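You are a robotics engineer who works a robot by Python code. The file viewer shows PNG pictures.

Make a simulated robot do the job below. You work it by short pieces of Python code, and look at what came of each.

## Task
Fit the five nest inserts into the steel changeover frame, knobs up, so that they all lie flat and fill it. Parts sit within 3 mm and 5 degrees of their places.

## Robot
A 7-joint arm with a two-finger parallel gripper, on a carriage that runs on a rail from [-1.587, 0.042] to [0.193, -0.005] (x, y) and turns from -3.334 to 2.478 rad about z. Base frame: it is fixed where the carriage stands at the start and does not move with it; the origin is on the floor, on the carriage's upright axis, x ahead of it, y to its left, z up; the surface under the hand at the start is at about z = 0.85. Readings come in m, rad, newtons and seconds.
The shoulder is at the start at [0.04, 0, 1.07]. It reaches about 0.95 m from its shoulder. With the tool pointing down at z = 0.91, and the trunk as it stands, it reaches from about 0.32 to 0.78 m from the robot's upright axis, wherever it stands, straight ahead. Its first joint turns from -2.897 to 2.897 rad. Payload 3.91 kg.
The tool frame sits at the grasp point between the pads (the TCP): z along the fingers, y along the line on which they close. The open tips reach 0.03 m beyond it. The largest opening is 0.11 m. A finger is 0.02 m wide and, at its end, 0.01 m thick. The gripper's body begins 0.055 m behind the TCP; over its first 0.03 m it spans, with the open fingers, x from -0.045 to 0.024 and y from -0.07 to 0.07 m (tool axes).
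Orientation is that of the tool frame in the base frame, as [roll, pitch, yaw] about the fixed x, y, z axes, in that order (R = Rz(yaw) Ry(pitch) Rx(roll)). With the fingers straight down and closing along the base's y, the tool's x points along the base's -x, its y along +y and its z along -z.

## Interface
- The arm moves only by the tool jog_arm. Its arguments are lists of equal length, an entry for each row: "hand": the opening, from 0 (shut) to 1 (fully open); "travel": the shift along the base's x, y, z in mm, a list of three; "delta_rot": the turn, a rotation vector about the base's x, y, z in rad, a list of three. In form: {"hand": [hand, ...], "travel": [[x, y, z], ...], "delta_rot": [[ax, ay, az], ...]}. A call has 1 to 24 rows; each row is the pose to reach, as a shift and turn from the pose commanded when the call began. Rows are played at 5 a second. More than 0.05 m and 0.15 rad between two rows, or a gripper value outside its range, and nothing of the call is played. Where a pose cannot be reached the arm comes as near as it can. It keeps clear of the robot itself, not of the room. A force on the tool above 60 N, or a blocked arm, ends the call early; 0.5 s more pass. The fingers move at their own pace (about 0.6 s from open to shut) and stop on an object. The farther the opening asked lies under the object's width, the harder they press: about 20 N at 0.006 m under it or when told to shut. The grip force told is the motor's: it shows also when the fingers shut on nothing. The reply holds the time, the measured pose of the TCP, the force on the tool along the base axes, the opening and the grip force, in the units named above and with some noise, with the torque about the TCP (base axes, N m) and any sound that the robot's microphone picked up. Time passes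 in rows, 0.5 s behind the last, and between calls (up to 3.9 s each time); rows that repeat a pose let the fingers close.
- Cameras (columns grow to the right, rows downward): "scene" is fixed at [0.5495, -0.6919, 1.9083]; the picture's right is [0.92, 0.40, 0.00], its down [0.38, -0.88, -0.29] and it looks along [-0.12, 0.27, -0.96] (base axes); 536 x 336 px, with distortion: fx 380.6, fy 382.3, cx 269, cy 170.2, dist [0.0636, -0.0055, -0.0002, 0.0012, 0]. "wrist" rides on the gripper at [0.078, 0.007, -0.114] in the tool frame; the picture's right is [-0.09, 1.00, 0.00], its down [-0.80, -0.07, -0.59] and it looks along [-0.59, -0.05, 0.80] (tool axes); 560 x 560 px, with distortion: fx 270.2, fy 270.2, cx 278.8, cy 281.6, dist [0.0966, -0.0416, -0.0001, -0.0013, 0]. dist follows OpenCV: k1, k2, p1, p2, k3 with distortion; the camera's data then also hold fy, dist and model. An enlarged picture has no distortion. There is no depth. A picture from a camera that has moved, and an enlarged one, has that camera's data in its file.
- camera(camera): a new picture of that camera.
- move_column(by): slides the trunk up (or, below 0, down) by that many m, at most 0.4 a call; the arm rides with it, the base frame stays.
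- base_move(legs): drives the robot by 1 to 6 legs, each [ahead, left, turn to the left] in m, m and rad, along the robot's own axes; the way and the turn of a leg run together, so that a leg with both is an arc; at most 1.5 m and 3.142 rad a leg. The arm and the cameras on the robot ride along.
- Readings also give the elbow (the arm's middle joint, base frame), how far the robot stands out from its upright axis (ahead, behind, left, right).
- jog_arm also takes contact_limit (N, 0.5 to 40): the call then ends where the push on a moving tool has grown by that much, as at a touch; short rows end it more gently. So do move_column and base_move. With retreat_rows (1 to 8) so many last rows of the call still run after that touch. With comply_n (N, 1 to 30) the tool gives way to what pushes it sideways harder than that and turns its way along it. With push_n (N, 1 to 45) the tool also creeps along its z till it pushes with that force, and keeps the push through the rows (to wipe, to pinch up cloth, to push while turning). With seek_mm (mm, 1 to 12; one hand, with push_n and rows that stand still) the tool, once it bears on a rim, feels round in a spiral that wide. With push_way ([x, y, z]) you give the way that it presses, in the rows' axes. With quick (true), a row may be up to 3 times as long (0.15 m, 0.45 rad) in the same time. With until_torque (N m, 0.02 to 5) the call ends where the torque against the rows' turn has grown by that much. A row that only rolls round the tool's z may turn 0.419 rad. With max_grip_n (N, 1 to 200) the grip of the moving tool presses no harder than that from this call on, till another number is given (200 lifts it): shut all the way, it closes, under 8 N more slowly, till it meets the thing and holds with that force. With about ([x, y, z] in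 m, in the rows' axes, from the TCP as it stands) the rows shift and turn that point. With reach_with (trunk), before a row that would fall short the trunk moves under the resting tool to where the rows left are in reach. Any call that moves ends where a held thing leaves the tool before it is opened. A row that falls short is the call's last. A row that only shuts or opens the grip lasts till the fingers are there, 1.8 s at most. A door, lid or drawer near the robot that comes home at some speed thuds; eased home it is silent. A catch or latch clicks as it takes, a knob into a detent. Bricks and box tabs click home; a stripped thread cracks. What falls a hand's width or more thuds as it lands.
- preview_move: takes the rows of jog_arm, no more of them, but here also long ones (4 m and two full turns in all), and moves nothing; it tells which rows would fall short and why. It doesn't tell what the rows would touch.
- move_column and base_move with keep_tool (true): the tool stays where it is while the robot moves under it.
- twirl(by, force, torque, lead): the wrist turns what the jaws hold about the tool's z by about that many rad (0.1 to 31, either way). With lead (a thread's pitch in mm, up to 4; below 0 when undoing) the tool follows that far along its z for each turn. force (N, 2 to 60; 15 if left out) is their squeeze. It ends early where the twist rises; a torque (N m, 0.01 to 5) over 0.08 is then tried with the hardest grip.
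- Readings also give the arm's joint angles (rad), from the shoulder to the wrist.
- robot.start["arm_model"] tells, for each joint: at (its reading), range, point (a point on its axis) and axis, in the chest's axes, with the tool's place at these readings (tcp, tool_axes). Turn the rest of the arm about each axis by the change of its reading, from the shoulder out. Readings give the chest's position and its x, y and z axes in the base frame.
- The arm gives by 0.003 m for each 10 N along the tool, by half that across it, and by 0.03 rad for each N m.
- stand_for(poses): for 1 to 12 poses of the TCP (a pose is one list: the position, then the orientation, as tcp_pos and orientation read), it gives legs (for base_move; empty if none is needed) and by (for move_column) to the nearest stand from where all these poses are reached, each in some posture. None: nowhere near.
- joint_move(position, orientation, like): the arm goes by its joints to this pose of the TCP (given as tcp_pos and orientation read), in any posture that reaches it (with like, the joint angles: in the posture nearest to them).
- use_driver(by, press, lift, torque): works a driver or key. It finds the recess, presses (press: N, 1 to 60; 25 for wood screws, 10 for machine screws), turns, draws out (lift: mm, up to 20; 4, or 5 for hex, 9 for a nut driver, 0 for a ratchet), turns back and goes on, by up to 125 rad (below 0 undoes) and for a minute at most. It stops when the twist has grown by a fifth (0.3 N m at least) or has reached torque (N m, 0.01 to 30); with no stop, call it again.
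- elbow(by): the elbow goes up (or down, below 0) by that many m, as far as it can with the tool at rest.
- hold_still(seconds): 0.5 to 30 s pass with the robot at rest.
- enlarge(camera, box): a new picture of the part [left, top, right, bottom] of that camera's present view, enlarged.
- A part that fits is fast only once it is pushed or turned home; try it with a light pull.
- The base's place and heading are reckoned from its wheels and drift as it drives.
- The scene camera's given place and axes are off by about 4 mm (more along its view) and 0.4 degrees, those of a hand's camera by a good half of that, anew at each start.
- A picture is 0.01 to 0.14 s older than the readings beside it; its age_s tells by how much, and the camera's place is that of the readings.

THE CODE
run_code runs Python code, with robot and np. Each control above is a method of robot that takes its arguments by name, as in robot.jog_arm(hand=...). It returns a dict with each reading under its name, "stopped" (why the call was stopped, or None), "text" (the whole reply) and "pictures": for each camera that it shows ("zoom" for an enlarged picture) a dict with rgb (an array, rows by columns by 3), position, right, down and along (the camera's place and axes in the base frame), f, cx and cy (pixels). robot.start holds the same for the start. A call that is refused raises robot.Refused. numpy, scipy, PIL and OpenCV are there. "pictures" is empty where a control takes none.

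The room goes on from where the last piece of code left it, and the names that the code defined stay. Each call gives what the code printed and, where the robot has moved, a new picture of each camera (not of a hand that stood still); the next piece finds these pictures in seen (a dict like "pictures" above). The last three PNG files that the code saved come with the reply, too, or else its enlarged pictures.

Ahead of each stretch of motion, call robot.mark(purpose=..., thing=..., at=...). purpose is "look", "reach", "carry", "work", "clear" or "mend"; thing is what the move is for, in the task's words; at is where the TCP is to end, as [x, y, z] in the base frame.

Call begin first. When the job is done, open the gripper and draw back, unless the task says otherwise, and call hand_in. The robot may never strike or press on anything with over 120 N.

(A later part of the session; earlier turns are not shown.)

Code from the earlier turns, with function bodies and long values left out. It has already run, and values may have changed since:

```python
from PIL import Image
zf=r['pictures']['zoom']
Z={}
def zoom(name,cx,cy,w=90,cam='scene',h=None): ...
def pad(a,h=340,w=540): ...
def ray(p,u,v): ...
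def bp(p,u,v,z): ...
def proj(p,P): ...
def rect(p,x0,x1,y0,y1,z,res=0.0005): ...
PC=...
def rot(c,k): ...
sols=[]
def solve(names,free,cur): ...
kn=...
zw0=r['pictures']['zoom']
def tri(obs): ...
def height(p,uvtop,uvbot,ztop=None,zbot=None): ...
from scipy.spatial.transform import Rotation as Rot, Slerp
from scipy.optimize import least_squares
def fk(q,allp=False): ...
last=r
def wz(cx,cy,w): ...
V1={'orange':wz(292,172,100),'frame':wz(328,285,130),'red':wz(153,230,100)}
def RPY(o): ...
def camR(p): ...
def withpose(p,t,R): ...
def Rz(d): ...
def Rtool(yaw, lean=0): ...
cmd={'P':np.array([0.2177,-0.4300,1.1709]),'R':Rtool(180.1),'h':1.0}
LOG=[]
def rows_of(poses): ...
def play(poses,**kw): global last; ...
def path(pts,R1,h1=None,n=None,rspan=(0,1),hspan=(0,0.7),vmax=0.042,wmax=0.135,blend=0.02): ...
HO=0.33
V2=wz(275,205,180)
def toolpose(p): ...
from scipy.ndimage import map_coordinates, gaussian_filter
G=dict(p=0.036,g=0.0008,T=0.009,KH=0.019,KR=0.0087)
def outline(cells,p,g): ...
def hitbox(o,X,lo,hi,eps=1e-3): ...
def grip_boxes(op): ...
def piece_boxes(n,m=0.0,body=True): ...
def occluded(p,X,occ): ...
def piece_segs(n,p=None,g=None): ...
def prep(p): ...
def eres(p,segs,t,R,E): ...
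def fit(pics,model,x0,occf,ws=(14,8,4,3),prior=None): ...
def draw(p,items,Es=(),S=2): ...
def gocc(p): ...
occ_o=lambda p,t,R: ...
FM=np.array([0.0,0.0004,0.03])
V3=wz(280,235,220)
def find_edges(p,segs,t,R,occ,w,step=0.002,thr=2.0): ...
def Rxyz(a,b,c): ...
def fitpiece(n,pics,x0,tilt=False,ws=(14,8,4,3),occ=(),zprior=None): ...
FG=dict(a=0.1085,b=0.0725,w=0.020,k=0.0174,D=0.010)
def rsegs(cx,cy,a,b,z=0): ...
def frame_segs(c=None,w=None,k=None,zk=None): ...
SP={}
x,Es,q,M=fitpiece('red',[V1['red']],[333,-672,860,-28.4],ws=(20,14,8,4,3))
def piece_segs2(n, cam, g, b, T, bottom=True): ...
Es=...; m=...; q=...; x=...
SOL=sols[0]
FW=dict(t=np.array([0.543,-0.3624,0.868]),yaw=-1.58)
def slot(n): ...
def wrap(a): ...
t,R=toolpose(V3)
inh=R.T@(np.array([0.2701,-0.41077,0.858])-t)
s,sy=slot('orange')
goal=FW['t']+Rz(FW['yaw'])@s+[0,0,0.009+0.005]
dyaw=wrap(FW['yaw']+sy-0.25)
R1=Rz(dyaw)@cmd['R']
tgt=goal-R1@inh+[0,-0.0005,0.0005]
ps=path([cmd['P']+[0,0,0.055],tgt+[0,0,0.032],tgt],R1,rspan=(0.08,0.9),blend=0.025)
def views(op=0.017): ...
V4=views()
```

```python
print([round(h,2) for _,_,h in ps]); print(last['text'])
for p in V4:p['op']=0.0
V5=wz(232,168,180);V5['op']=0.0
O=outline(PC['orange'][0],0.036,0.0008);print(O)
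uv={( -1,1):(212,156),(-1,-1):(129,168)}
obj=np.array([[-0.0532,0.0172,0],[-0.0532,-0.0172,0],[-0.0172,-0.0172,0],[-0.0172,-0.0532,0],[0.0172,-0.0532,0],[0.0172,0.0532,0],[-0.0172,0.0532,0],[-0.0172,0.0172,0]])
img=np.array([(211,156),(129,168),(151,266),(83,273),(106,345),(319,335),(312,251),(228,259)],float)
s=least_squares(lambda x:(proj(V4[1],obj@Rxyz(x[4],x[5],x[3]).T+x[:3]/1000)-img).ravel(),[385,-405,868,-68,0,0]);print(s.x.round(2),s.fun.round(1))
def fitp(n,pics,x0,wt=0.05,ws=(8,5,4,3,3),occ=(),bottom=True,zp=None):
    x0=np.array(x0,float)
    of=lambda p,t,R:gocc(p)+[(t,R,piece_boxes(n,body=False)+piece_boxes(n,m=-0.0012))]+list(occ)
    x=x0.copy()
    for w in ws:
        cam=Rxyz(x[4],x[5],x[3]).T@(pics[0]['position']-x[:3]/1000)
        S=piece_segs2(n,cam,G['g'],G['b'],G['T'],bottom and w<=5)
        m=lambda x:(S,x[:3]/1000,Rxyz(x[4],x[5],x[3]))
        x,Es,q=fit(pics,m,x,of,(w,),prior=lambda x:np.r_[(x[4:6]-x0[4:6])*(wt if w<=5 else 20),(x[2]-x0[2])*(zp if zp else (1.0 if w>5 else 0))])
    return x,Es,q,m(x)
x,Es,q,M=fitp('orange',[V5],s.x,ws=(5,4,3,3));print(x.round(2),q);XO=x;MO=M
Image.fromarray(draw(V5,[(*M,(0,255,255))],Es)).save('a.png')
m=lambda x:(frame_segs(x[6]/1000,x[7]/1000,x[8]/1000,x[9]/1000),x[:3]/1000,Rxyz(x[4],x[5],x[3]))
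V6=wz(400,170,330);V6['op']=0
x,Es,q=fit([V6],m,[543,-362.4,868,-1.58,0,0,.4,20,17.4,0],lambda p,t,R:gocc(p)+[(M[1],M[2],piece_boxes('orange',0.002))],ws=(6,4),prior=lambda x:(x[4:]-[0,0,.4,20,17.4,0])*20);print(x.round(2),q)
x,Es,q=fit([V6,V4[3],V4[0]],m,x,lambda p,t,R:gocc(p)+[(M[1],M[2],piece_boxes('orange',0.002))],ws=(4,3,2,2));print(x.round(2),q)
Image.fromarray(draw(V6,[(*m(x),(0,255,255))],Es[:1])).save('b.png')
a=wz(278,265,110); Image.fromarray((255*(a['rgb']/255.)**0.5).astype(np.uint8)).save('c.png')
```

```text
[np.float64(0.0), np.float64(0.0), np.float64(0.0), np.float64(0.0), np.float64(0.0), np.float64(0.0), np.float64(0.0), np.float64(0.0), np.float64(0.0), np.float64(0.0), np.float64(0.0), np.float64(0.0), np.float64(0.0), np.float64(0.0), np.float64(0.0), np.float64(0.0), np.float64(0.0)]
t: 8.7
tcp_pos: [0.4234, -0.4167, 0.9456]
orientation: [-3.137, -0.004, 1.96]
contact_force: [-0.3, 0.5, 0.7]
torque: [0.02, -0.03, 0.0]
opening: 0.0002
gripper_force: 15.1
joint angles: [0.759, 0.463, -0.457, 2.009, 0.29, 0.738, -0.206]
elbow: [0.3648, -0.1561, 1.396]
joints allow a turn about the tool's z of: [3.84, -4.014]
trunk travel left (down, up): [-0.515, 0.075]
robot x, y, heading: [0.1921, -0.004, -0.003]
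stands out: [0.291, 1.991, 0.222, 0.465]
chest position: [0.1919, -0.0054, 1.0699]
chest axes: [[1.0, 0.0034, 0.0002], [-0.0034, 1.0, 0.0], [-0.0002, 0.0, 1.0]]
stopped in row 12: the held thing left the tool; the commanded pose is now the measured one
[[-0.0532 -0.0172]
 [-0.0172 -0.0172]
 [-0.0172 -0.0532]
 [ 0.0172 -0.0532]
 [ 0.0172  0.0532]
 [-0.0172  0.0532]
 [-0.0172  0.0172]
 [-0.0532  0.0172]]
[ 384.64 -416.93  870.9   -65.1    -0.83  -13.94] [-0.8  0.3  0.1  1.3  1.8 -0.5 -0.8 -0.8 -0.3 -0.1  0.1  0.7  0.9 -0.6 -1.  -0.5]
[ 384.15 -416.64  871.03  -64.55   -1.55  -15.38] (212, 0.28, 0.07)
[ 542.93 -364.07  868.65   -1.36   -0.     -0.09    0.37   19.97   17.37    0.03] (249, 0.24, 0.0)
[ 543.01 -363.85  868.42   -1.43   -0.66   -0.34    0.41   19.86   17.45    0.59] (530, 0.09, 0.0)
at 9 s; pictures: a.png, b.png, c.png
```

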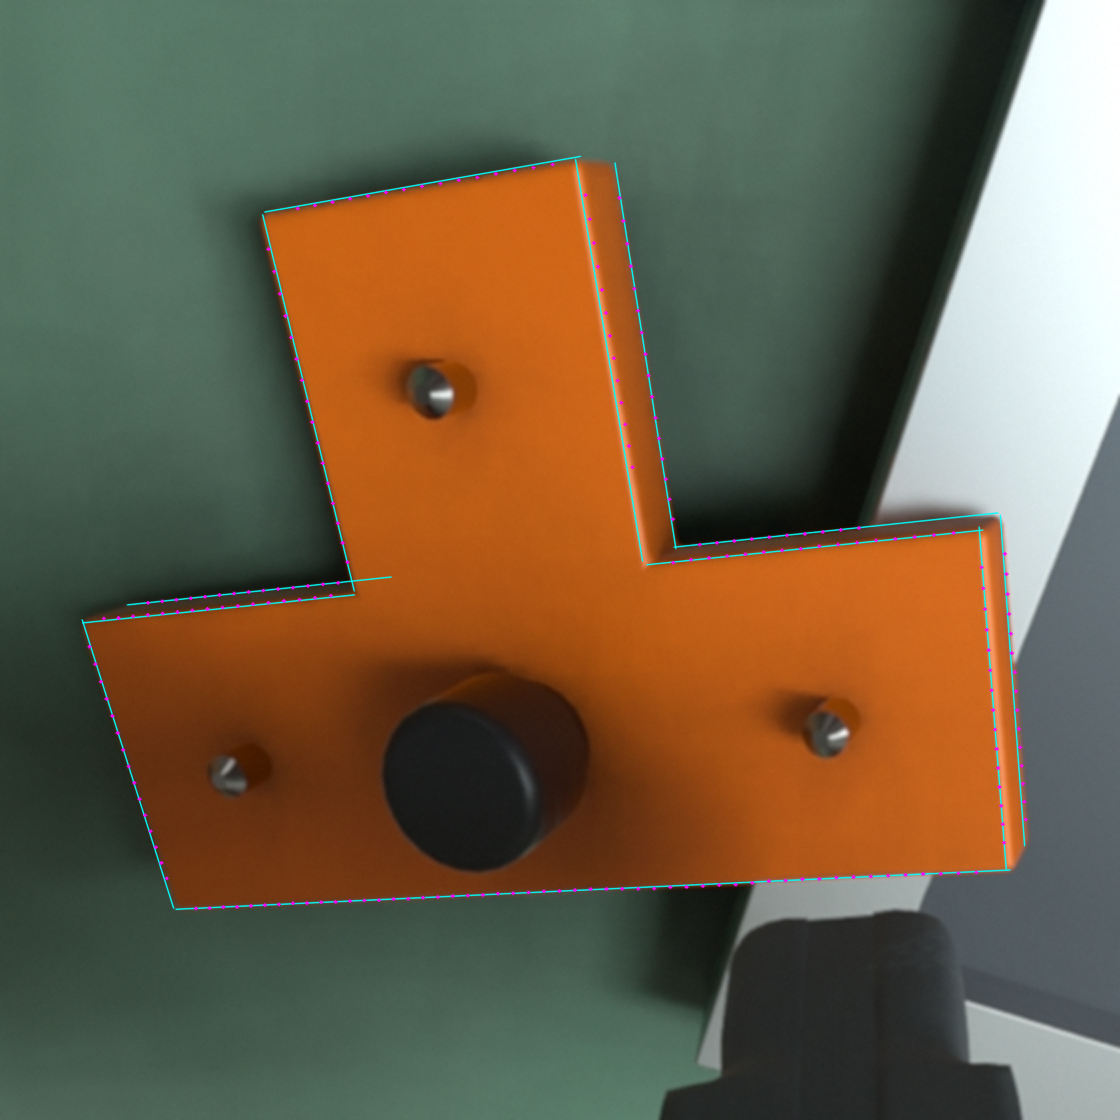

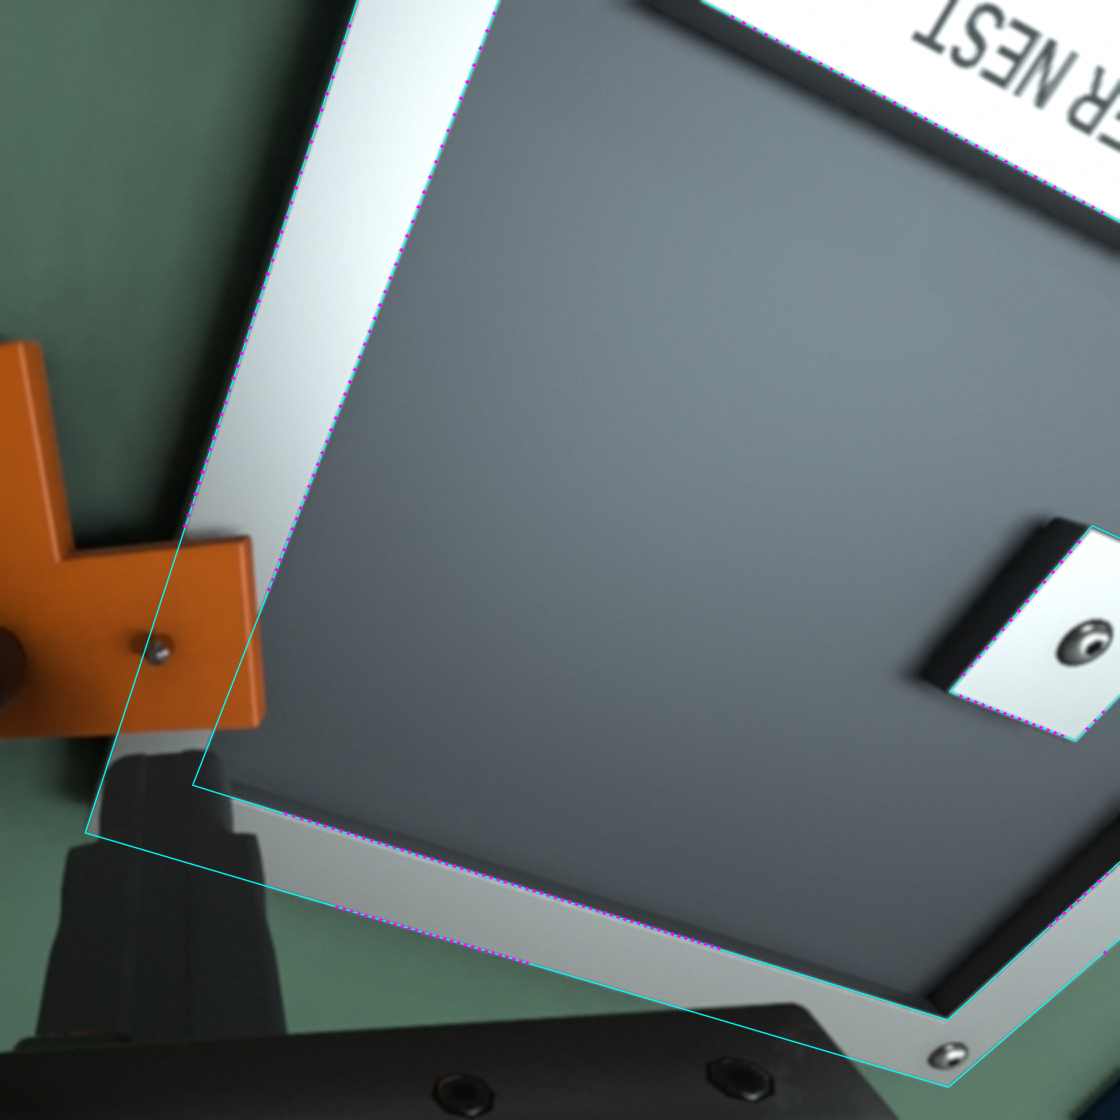

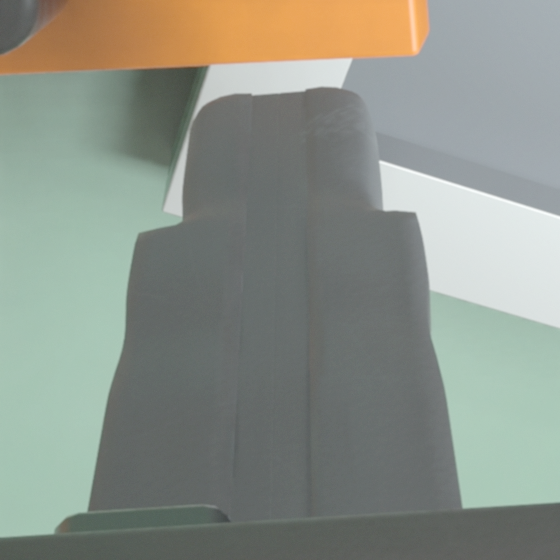

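```python
print('depth',height(V6,(949/2,692/2),(919/2,675/2),ztop=0.8685),height(V6,(947/2,1018/2),(929/2,998/2),ztop=0.8685))
FW=dict(t=np.array([0.543,-0.3639,0.8685]),yaw=-1.42); FG.update(c=0.0004,w=0.0199,k=0.0175)
Rp=Rxyz(-1.0,-14.9,XO[3]); Rg=Rp@Rtool(180); nrm=Rp[:,2]; kb=XO[:3]/1000
off=np.array([0.0012,-0.0005,0.0])
tcp=lambda h: kb+nrm*h-Rg@FM+off
ps=path([tcp(0.040),tcp(0.010)],Rg,HO,n=8,rspan=(0,0.65),hspan=(0,0.3),blend=0.015)
print(robot.preview_move(**rows_of(ps))['text'])
robot.mark(purpose='mend',thing='orange nest insert',at=tcp(0.002).tolist())
r=play(ps)
V7=wz(280,225,220);V7['op']=0.036
x,Es,q,M=fitp('orange',[V7],XO);t,R=toolpose(V7);print(x.round(2),q,t,'in hand',R.T@(M[1]-t),Rot.from_matrix((R@Rtool(180).T).T@M[2]).as_rotvec(degrees=True))
Image.fromarray(draw(V7,[(*M,(0,255,255))],Es)).save('a.png')
```

```text
depth (np.float64(-0.009899999999998854), np.float64(0.03190600188328146)) (np.float64(-0.0079999999999988), np.float64(0.7822373421247566))
every row is in reach
{'stopped': None, 't': 11.2, 'tcp_pos': [0.3743, -0.4162, 0.9099], 'orientation': [2.985, 0.204, 2.412], 'contact_force': [0.0, -0.1, 0.7], 'torque': [-0.01, 0.02, 0.04], 'opening': 0.0361, 'gripper_force': 0.1, 'joint angles': [1.232, 0.45, -0.143, 2.147, 0.606, 0.56, -1.162]} cmd [ 0.3747 -0.4166  0.9096]
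["joints allow a turn about the tool's z of: [4.712, -3.316]"]
[ 384.19 -415.72  871.83  -64.69   -1.72  -15.41] (156, 0.38, 0.02) [ 0.37270832 -0.4157549   0.91015699] in hand [-0.00064425  0.00145883  0.03997994] [  0.15493228  -1.10844523 -23.97985042]
at 11 s; pictures: scene, wrist, a.png
```

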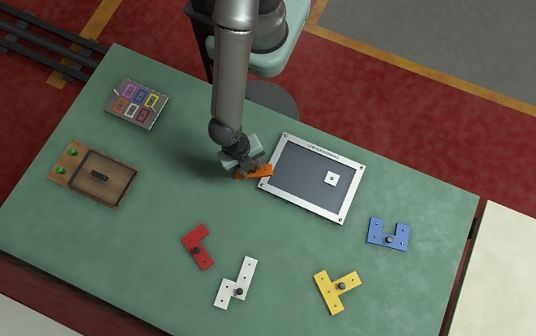

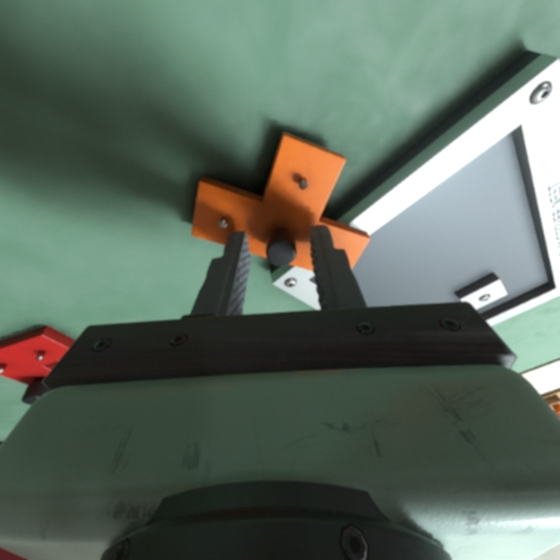

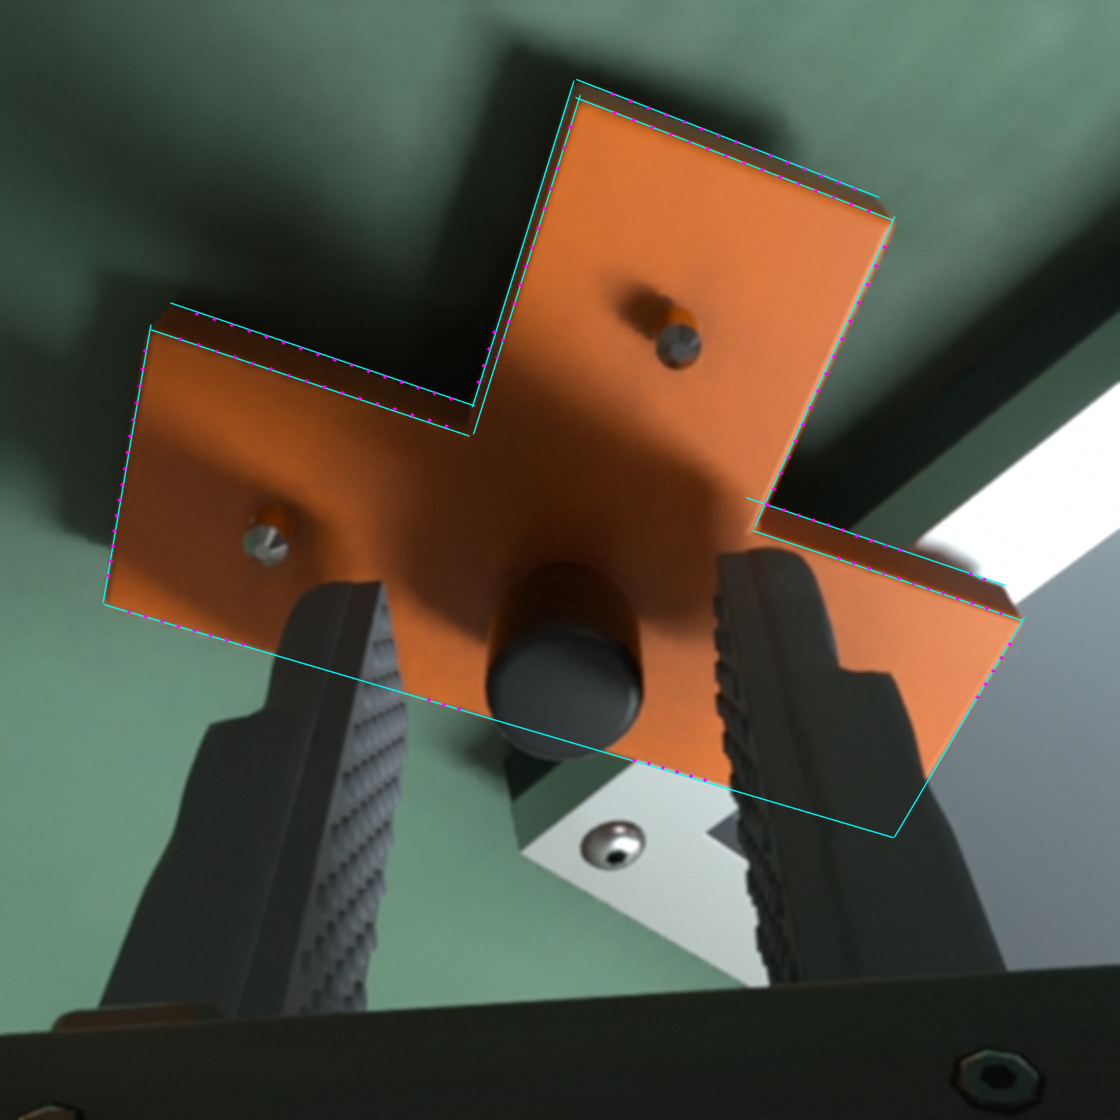

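```python
Rstop=RPY(LOG[-2][1]['orientation']); cmd['R']=Rg@R1.T@Rstop
print(Rot.from_matrix(cmd['R']).as_euler('xyz'))
def play(poses,**kw):
    global last
    r=robot.jog_arm(**rows_of(poses),**kw); last=r
    cmd['P'],cmd['R'],cmd['h']=np.array(poses[-1][0]),poses[-1][1],poses[-1][2]
    if r['stopped'] and 'measured' in r['stopped']:
        cmd['P']=np.array(r['tcp_pos']);cmd['R']=RPY(r['orientation'])
    LOG.append((dict(cmd),r))
    print({k:r[k] for k in ('stopped','t','tcp_pos','orientation','contact_force','torque','opening','gripper_force','joint angles')},'cmd',cmd['P'].round(4),Rot.from_matrix(cmd['R']).as_euler('xyz').round(3))
    ex=[l for l in r['text'].split('\n') if l.split(':')[0] not in robot.start and not l.startswith('joints allow')]
    if ex: print(ex)
    return r
tgt=cmd['P']+R@np.array([-0.0004,0.0010,0.0083])
robot.mark(purpose='mend',thing='orange nest insert',at=tgt.tolist())
r=play(path([tgt],cmd['R'],n=3),contact_limit=6)
if not r['stopped']:
    r=play([(cmd['P'],cmd['R'],0.0)]*3)
V8=wz(280,225,220);V8['op']=0.017
x,Es,q,M=fitp('orange',[V8],x);t,R=toolpose(V8);print(x.round(2),q,t,'in hand',R.T@(M[1]-t),Rot.from_matrix((R@Rtool(180).T).T@M[2]).as_rotvec(degrees=True))
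Image.fromarray(draw(V8,[(*M,(0,255,255))],Es)).save('a.png')
```

```text
[2.98838623 0.20424621 2.41796946]
{'stopped': None, 't': 12.2, 'tcp_pos': [0.3764, -0.4147, 0.9027], 'orientation': [2.985, 0.204, 2.413], 'contact_force': [-1.1, 0.1, -0.2], 'torque': [0.01, -0.02, 0.01], 'opening': 0.0361, 'gripper_force': 0.1, 'joint angles': [1.232, 0.464, -0.133, 2.152, 0.62, 0.541, -1.171]} cmd [ 0.3777 -0.4163  0.9018] [2.988 0.204 2.418]
{'stopped': None, 't': 13.2, 'tcp_pos': [0.3774, -0.416, 0.9031], 'orientation': [2.983, 0.204, 2.412], 'contact_force': [-0.1, -0.7, 0.3], 'torque': [0.0, 0.0, -0.01], 'opening': 0.0168, 'gripper_force': 19.9, 'joint angles': [1.232, 0.466, -0.133, 2.149, 0.62, 0.545, -1.169]} cmd [ 0.3777 -0.4163  0.9018] [2.988 0.204 2.418]
['mean force: [-0.25, -0.17, 0.28]']
[ 385.44 -413.99  871.17  -64.66   -2.33  -15.2 ] (143, 0.24, 0.08) [ 0.37665777 -0.41410865  0.90284995] in hand [0.00000805 0.0007664  0.0328605 ] [ -0.47015763  -1.56417127 -23.9395647 ]
at 13 s; pictures: scene, wrist, a.png
```

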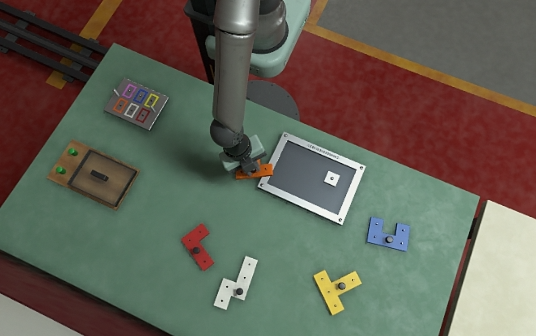

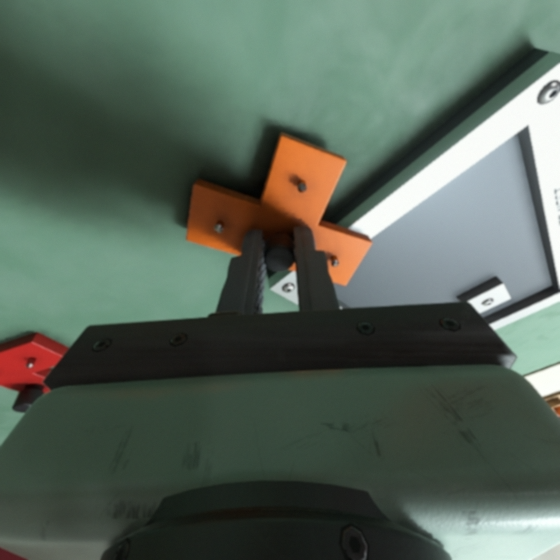

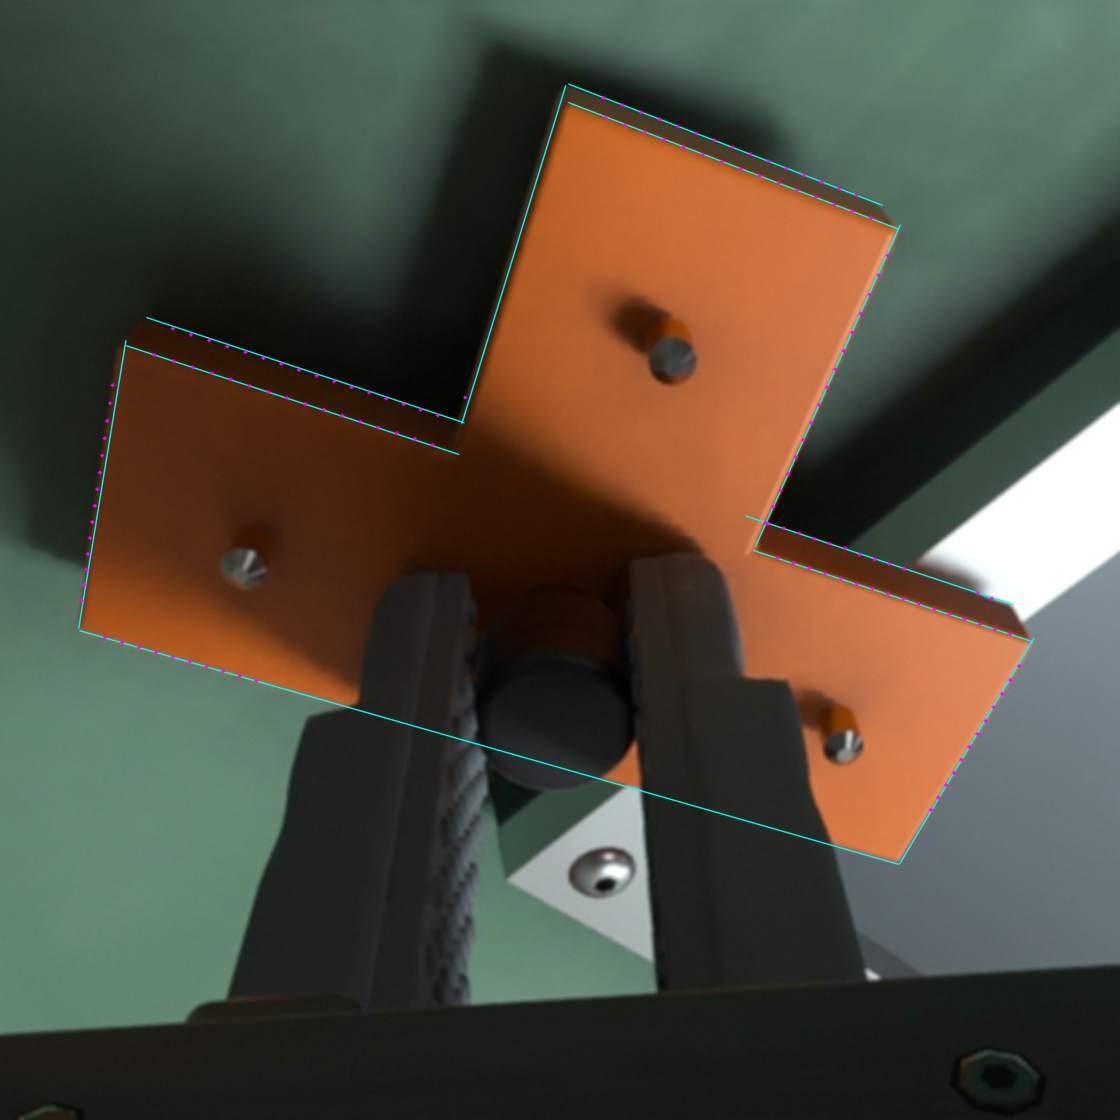

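```python
Rl=Rtool(132)
tip0=cmd['P']+cmd['R']@[0,0,0.033]; tip1=tip0+[0.002,0,0.013]
ps=[]
for u in (0.1,0.3,0.55,0.8,0.95,1,1,1):
    Ru=Rot.from_rotvec(Rot.from_matrix(Rl@cmd['R'].T).as_rotvec()*max(0,(u-0.1)/0.9)).as_matrix()@cmd['R']
    ps.append((tip0+(tip1-tip0)*u-Ru@[0,0,0.033],Ru,0.0))
robot.mark(purpose='mend',thing='orange nest insert',at=ps[-1][0].tolist())
r=play(ps)
def inhand(n,p,inh,Rin,**kw):
    t,R=toolpose(p);Rw=R@Rin; yaw=np.degrees(np.arctan2(Rw[1,0],Rw[0,0])); e=Rot.from_matrix(Rw@Rz(-yaw)).as_euler('xyz',degrees=True)
    x,Es,q,M=fitp(n,[p],np.r_[(t+R@inh)*1000,yaw,e[0],e[1]],**kw)
    inh,Rin=R.T@(M[1]-t),R.T@M[2]
    print(n,x.round(2),q,'in hand',(inh*1000).round(2),Rot.from_matrix(Rtool(180)@Rin).as_euler('zyx',degrees=True).round(2))
    return x,Es,M,inh,Rin
inh,Rin=R.T@(M[1]-t),R.T@M[2]
_=inhand('orange',V8,inh,Rin)
V9=wz(280,225,220);V9['op']=0.017
x,Es,M,inh,Rin=inhand('orange',V9,inh,Rin)
Image.fromarray(draw(V9,[(*M,(0,255,255))],Es)).save('a.png')
```

```text
{'stopped': None, 't': 15.0, 'tcp_pos': [0.3872, -0.4152, 0.9173], 'orientation': [-3.139, -0.003, 2.303], 'contact_force': [0.3, 1.1, -1.3], 'torque': [-0.01, 0.01, 0.0], 'opening': 0.0168, 'gripper_force': 20.2, 'joint angles': [0.871, 0.487, -0.403, 2.072, 0.309, 0.641, -0.641]} cmd [ 0.388  -0.4169  0.9159] [3.142 0.    2.304]
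['mean force: [-0.07, -0.32, -0.3]']
orange [ 385.44 -413.99  871.16  -64.67   -2.34  -15.18] (143, 0.23, 0.07) in hand [ 0.    0.77 32.87] [-23.96  -1.41  -0.8 ]
orange [ 387.25 -414.59  884.21  -71.64   -1.76   -1.07] (160, 0.29, 0.14) in hand [ 0.17  0.47 32.8 ] [-23.72  -2.02  -0.31]
at 15 s; pictures: scene, wrist, a.png
```

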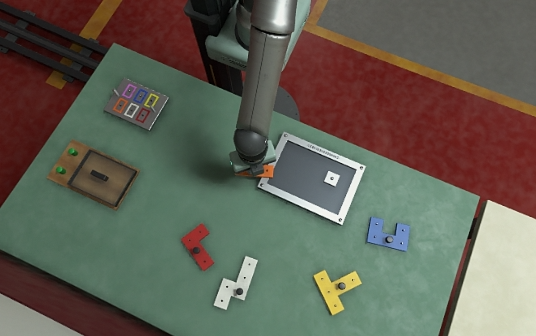

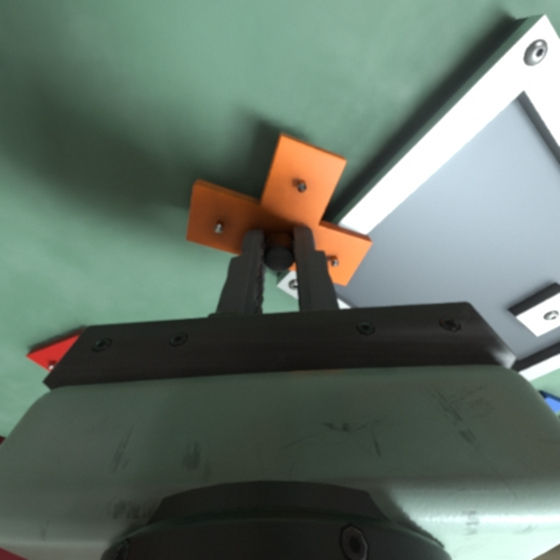

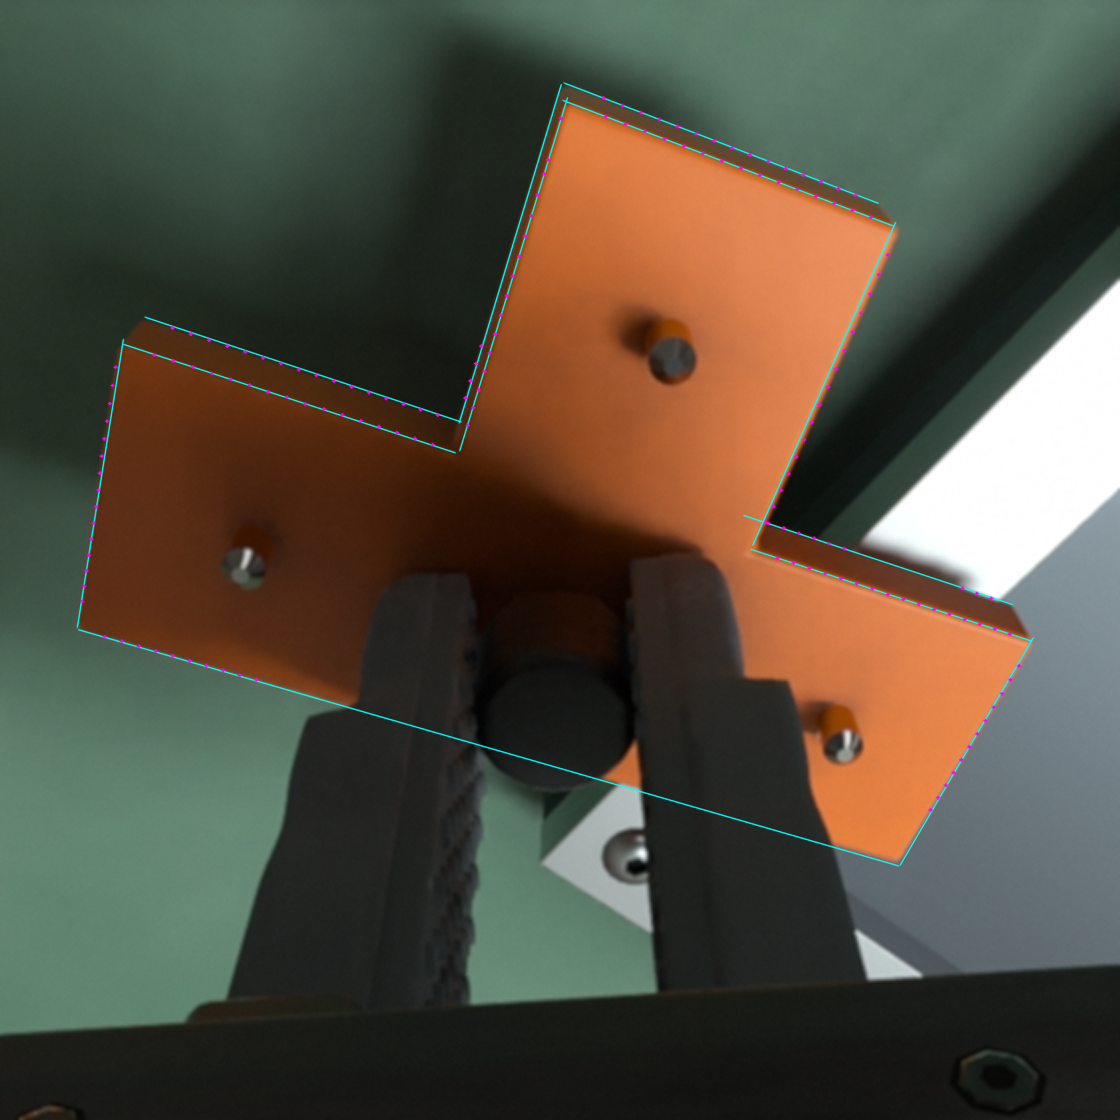

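```python
PLACED={}
def placed_occ(t,R,m=0.0006):
    return [(t+R@(x[:3]/1000),R@Rz(x[3]),piece_boxes(n,m,body=False)) for n,x in PLACED.items()]
def fitframe(pics,held=None,x0=None,ws=(10,6,4,3,2),use=None):
    S=frame_segs()
    if use is not None: S=S[use]
    m=lambda x:(S,x[:3]/1000,Rxyz(x[4],x[5],x[3]))
    of=lambda p,t,R:gocc(p)+([held] if held else [])+placed_occ(t,R)
    if x0 is None:
        _,Rt=toolpose(pics[0]); e=Rt@np.array([-0.33,-0.6,0]); x0=np.r_[FW['t']*1000,FW['yaw'],e[0],e[1]]
    x,Es,q=fit(pics,m,x0,of,ws[:2],prior=lambda x:np.r_[(x[4:]-x0[4:])*10,(x[2]-x0[2])*1])
    x,Es,q=fit(pics,m,x,of,ws[2:],prior=lambda x:(x[4:]-x0[4:])*0.5)
    return x,Es,q,m(x)
def frameviews(op):
    P=[wz(140,140,280),wz(420,140,280),wz(150,270,240),wz(410,270,240)]
    for p in P:p['op']=op
    return P
def relpose(MF,M):
    t=MF[2].T@(M[1]-MF[1]);R=MF[2].T@M[2];yaw=np.degrees(np.arctan2(R[1,0],R[0,0]));e=Rot.from_matrix(R@Rz(-yaw)).as_euler('xyz',degrees=True)
    return np.r_[t*1000,yaw,e[0],e[1]]
ST={}
def measure(n,op=0.017,w=240,cy=230,wt=0.05,extra=[]):
    global inh,Rin
    V=wz(280,cy,w);V['op']=op
    x,Es,M,inh,Rin=inhand(n,V,inh,Rin,wt=wt)
    P=[V]+frameviews(op)
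    xf,EF,q,MF=fitframe(P,(M[1],M[2],piece_boxes(n,0.002)))
    rel=relpose(MF,M);s,sy=slot(n);err=rel-np.r_[s*1000,sy,0,0];err[3]=wrap(err[3])
    print('frame',xf.round(2),q,'\nERR (x,y,z,yaw,tx,ty)',err.round(2))
    ST.update(V=V,P=P,M=M,MF=MF,xf=xf,x=x,rel=rel,err=err)
    Image.fromarray(draw(V,[(*M,(0,255,255)),(*MF,(0,255,0))],[Es[0],EF[0]])).save('a.png')
    ims=[draw(p,[(*MF,(0,255,0))],[E],1) for p,E in zip(P[1:],EF[1:])]
    Image.fromarray(np.vstack([np.hstack(ims[:2]),np.hstack(ims[2:])])).save('b.png')
    return err
err=measure('orange')
```

```text
orange [ 387.15 -414.62  884.13  -71.53   -1.71   -1.36] (143, 0.29, 0.07) in hand [ 0.22  0.39 32.88] [-23.6   -2.17  -0.06]
frame [ 544.35 -362.49  867.86   -1.41   -0.04   -0.57] (232, 0.06, 0.0) 
ERR (x,y,z,yaw,tx,ty) [-101.69   -1.99   17.78   19.87   -1.65   -0.83]
at 15 s; pictures: a.png, b.png
```

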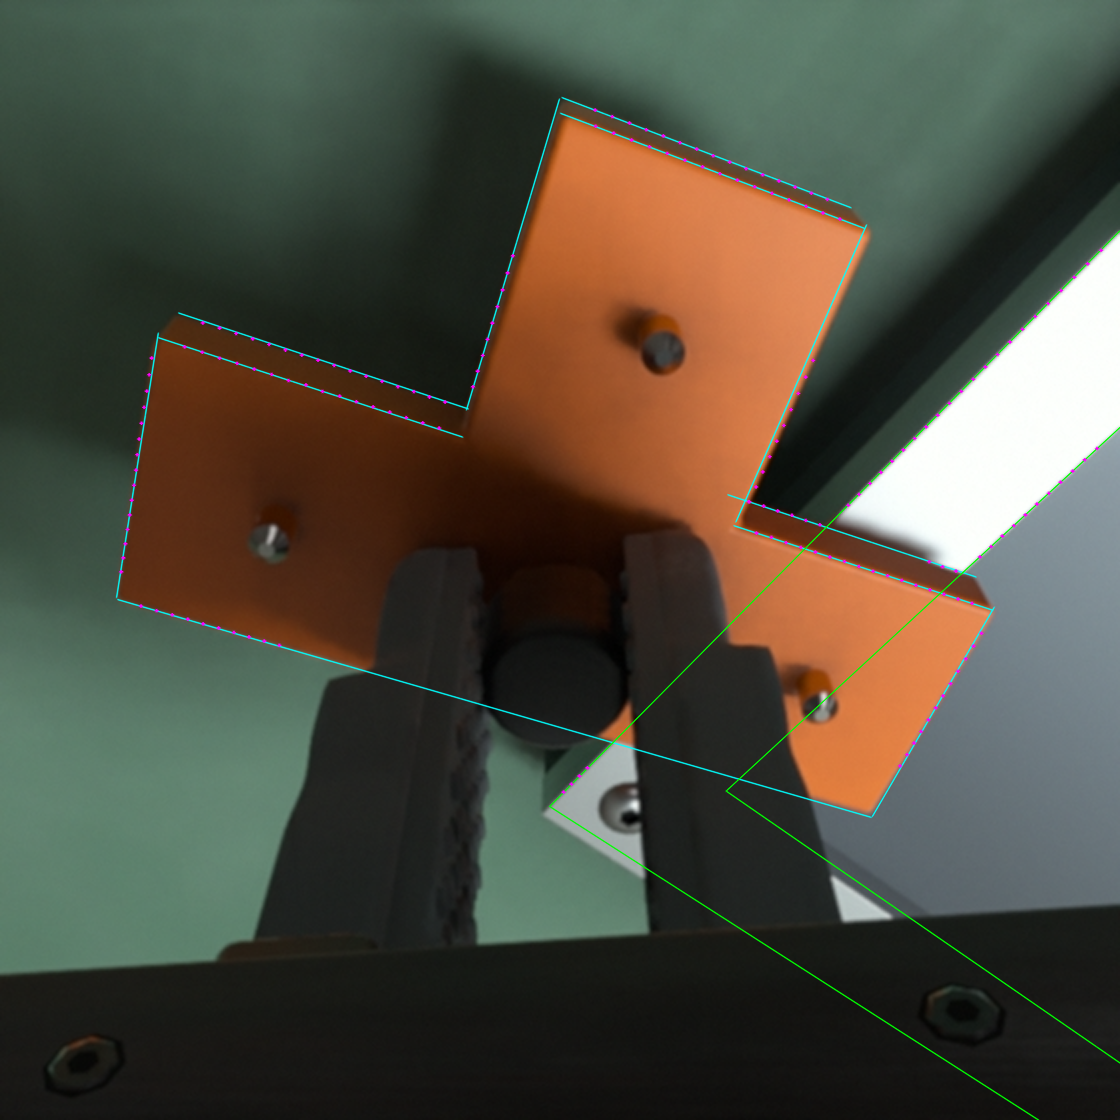

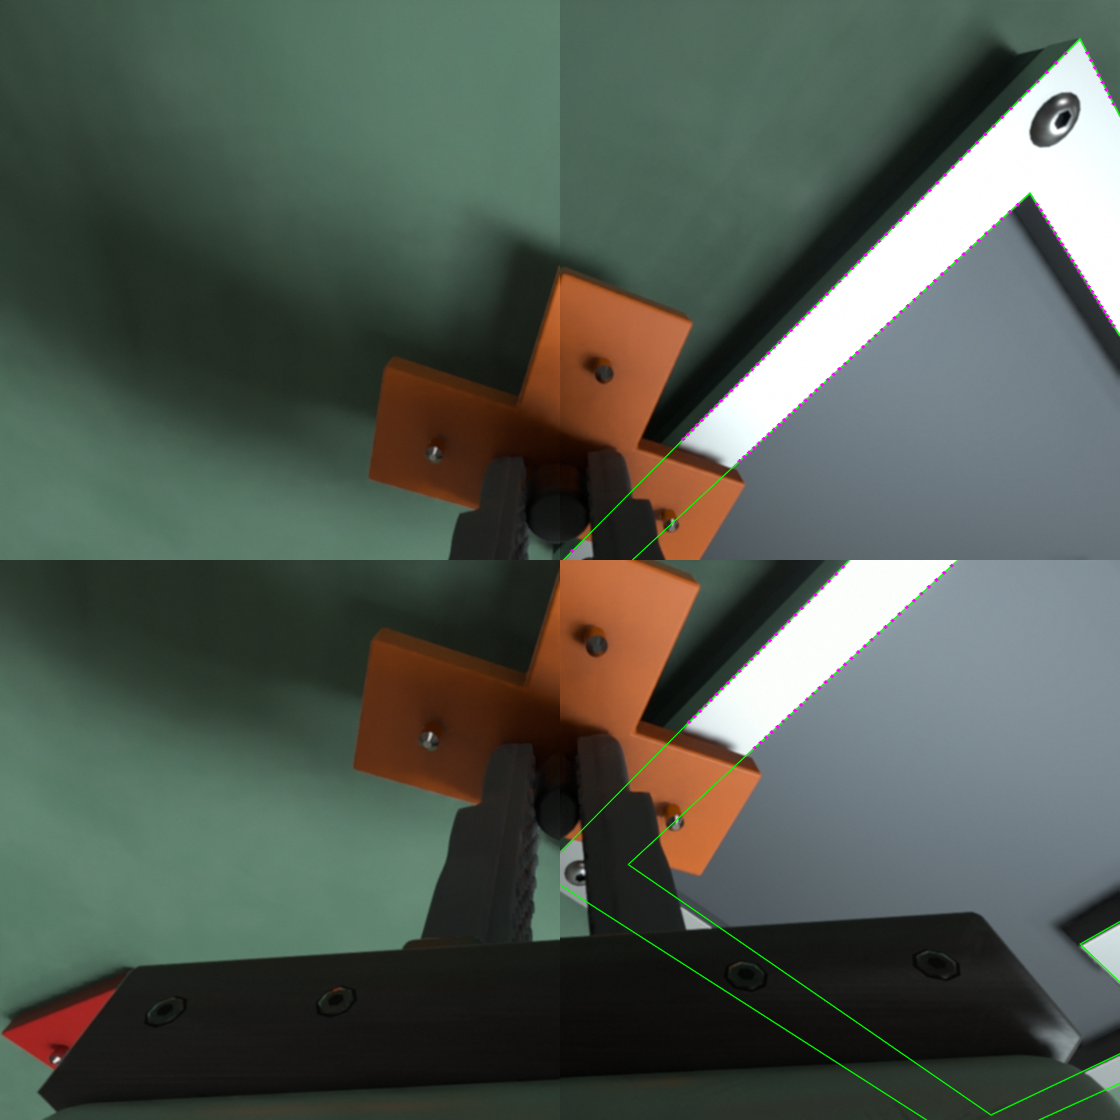

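```python
def grip_boxes(op):
    h=op/2;m=0.0008
    B=[([-0.045,-0.071,-0.2],[0.0243,0.071,-0.0545])]
    for s in (1,-1):
        for (x,y1,z1) in ((0.0105,0.0115,0.03),(0.0115,0.0155,0.008),(0.013,0.018,-0.02)):
            ys=sorted([s*(h-m)+.0004,s*(h+y1+m)+.0004]); B.append(([-x-m,ys[0],-0.06],[x+m,ys[1],z1+m]))
    return B
def chroma(p):
    q=dict(p);F=gaussian_filter(p['rgb'].astype(float),(0.8,0.8,0))+6; q['_f']=300*F/F.sum(-1,keepdims=True); return q
def sil_segs(n,cam,g,b,T):
    O=piece_segs(n,None,0.0006);out=[]
    for a,c in O:
        d=(c-a)/np.linalg.norm(c-a);nin=np.array([-d[1],d[0],0]);v=cam-(a+c)/2;s=-(v@nin)/v[2];an=np.arctan(abs(s))
        i=g+b*(1-np.cos(an));dz=b*(1-np.sin(an))
        out.append(np.array([a,c])+nin*(i-0.0006)+[0,0,-T+dz if s>0 else -dz])
    return np.array(out)
def tiles(n,M,op,w=110):
    raw=robot.camera(camera='wrist')['pictures']['wrist']
    S=piece_segs(n);X=np.concatenate([np.linspace(a,b,12) for a,b in S]);X=np.r_[X,X-[0,0,.009]]@M[2].T+M[1]
    uv=proj(raw,X);uv=uv[(uv[:,1]<318)&(uv.min(1)>0)&(uv.max(1)<560)];lo=uv.min(0)-8;hi=uv.max(0)+8
    nx,ny=np.ceil((hi-lo)/(w-6)).astype(int);P=[]
    for cx in (np.linspace(lo[0]+w/2,hi[0]-w/2,nx) if nx>1 else [(lo[0]+hi[0])/2]):
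        for cy in (np.linspace(lo[1]+w/2,hi[1]-w/2,ny) if ny>1 else [(lo[1]+hi[1])/2]):
            if (abs(uv-[cx,cy]).max(1)<w/2).sum()>3: p=wz(cx,cy,w);p['op']=op;P.append(p)
    return P
def fitsil(n,P,x0,free=False,wt=0.05,ws=(9,6,5,4),ch=True,occ=()):
    x0=np.array(x0[:6]);cam=Rxyz(x0[4],x0[5],x0[3]).T@(P[0]['position']-x0[:3]/1000)
    of=lambda p,t,R:gocc(p)+[(t,R,piece_boxes(n,m=-0.0012))]+list(occ)
    m=lambda x:(sil_segs(n,cam,x[6]/1000,G['b'],x[7]/1000),x[:3]/1000,Rxyz(x[4],x[5],x[3]))
    xi=np.r_[x0,G['g']*1000,G['T']*1000]
    x,Es,q=fit([chroma(p) for p in P] if ch else P,m,xi,of,ws,prior=lambda x:np.r_[(x[4:6]-xi[4:6])*wt,(x[6:]-xi[6:])*(0.1 if free else np.array([3,100]))])
    return x,Es,q,m(x)
def show(P,items,Es,name='a.png',nc=3):
    ims=[draw(p,items,[E],1) for p,E in zip(P,Es)]
    if len(ims)<=4:nc=2
    while len(ims)%nc: ims.append(ims[0]*0)
    Image.fromarray(np.vstack([np.hstack(ims[i:i+nc]) for i in range(0,len(ims),nc)])).save(name)
P=tiles('orange',ST['M'],0.017)
for fr in (True,False):
    x,Es,q,M=fitsil('orange',P,ST['x'],fr);print(x.round(2),q,relpose(ST['MF'],M).round(2))
show(P,[(*M,(0,255,255))],Es)
xf,EF,q,MF=fitframe(ST['P'],(M[1],M[2],piece_boxes('orange',0.002)));print(xf.round(2),q,relpose(MF,M).round(2))
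```

```text
[ 387.18 -414.34  885.76  -71.81    0.91    0.61    0.82   10.89] (180, 0.25, 0.11) [-155.66  -55.71   19.41  -70.41    0.92    1.19]
[ 387.34 -414.05  885.03  -71.92   -0.63    0.46    0.52    9.  ] (177, 0.34, 0.17) [-155.51  -55.42   18.68  -70.5    -0.62    1.01]
[ 543.03 -362.89  867.09   -1.      0.78    1.01] (234, 0.12, 0.0) [-155.06  -53.67   15.9   -70.92   -1.41   -0.58]
at 15 s; pictures: a.png
```

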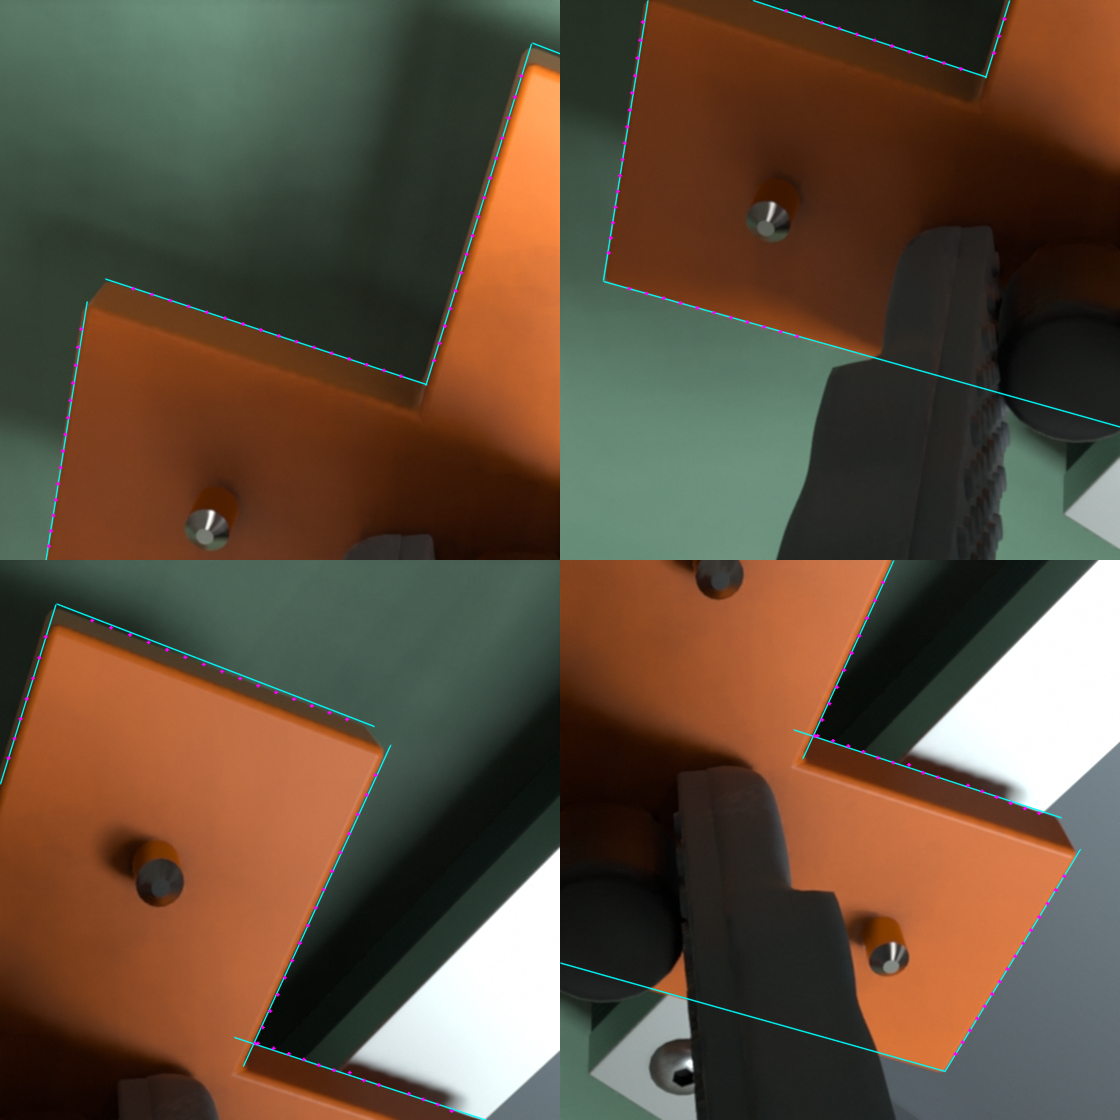

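```python
def fit(pics,model,x0,occf,ws=(14,8,4,3),prior=None):
    x=np.array(x0,float)
    for w in ws:
        segs,t,R=model(x); Es=[find_edges(p,segs,t,R,occf(p,t,R),w) for p in pics]
        def res(x):
            segs,t,R=model(x); return np.concatenate([eres(p,segs,t,R,E) for p,E in zip(pics,Es)])
        W=np.ones(len(res(x)))
        for sc in (w/2,w/3,w/4,w/4):
            def f(x): return np.r_[res(x)*W,prior(x) if prior else []]
            r0=f(x);J=np.stack([(f(x+1e-3*e)-r0)/1e-3 for e in np.eye(len(x))],1)
            x=x-np.linalg.solve(J.T@J+1e-4*np.eye(len(x)),J.T@r0); W=1/np.sqrt(1+(res(x)/sc)**2)
    r=res(x); ids=np.concatenate([E[0] for E in Es])
    fit.by={int(i):(int((ids==i).sum()),round(float(np.median(r[ids==i])),1)) for i in np.unique(ids)}
    fit.sd=np.sqrt(np.diag(np.linalg.inv(J.T@J+1e-4*np.eye(len(x)))))
    return x,Es,(len(r),round(float(np.median(abs(r))),2),round(float((abs(r)>1.5).mean()),2))
for fr in (True,False):
  for ch in (True,False):
    x,Es,q,M=fitsil('orange',P,ST['x'],fr,ch=ch);print(x.round(2),q,fit.by,fit.sd.round(2))
xf,EF,q,MF=fitframe(ST['P'],(M[1],M[2],piece_boxes('orange',0.002)));print(xf.round(2),q,fit.by,fit.sd.round(2))
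show(ST['P'],[(*MF,(0,255,0))],EF,'b.png')
# pins
pins=[(P[1],(765.5-560,228),(0,-1)),(P[2],(160,886-560),(-1,0)),(P[3],(891-560,967-560),(0,1))]
def f(x): return np.concatenate([proj(p,x[:3]/1000+Rxyz(x[4],x[5],x[3])@[c[0]*.036,c[1]*.036,0])-uv for p,uv,c in pins])
s=least_squares(f,ST['x']+[0,0,7,0,0,0]);print('pins',s.x.round(2))
a=wz(330,165,93)
Image.fromarray(a['rgb']).resize((1120,1120),Image.BICUBIC).save('a.png')
```

```text
[ 387.21 -414.33  885.66  -71.83    0.8     0.62    0.78   10.74] (178, 0.3, 0.11) {0: (26, 0.1), 1: (27, -0.0), 2: (29, -0.1), 3: (12, 0.1), 4: (15, 0.2), 5: (27, 0.1), 6: (27, -0.3), 7: (15, 0.3)} [0.04 0.04 0.14 0.03 0.22 0.08 0.04 0.2 ]
[ 387.33 -414.74  884.32  -71.61    0.69    0.05    0.35    9.32] (181, 0.11, 0.0) {0: (25, 0.0), 1: (27, -0.0), 2: (29, 0.4), 3: (13, -0.1), 4: (15, 0.1), 5: (30, 0.0), 6: (27, 0.0), 7: (15, 0.0)} [0.03 0.04 0.13 0.03 0.19 0.07 0.04 0.18]
[ 387.41 -414.2   884.81  -71.93   -0.53    0.41    0.48    9.  ] (177, 0.41, 0.2) {0: (26, 0.4), 1: (27, -0.2), 2: (29, -0.8), 3: (11, 0.0), 4: (15, -0.1), 5: (28, -0.6), 6: (26, 0.2), 7: (15, 2.4)} [0.03 0.06 0.1  0.03 0.17 0.08 0.02 0.01]
[ 387.37 -414.74  884.12  -71.62    0.46   -0.01    0.29    9.  ] (181, 0.13, 0.0) {0: (25, 0.1), 1: (27, -0.1), 2: (29, 0.4), 3: (13, -0.1), 4: (15, -0.0), 5: (30, -0.1), 6: (27, 0.1), 7: (15, 0.3)} [0.03 0.04 0.08 0.03 0.15 0.07 0.02 0.01]
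[ 543.47 -363.27  868.82   -1.74   -0.78   -0.17] (243, 0.23, 0.0) {2: (24, -0.6), 3: (86, -0.3), 4: (13, -0.3), 6: (8, 0.8), 7: (112, 0.2)} [0.08 0.11 0.47 0.18 0.37 0.26]
pins [ 387.35 -414.77  892.28  -71.62   -0.34   -0.31]
at 15 s; pictures: b.png, a.png
```

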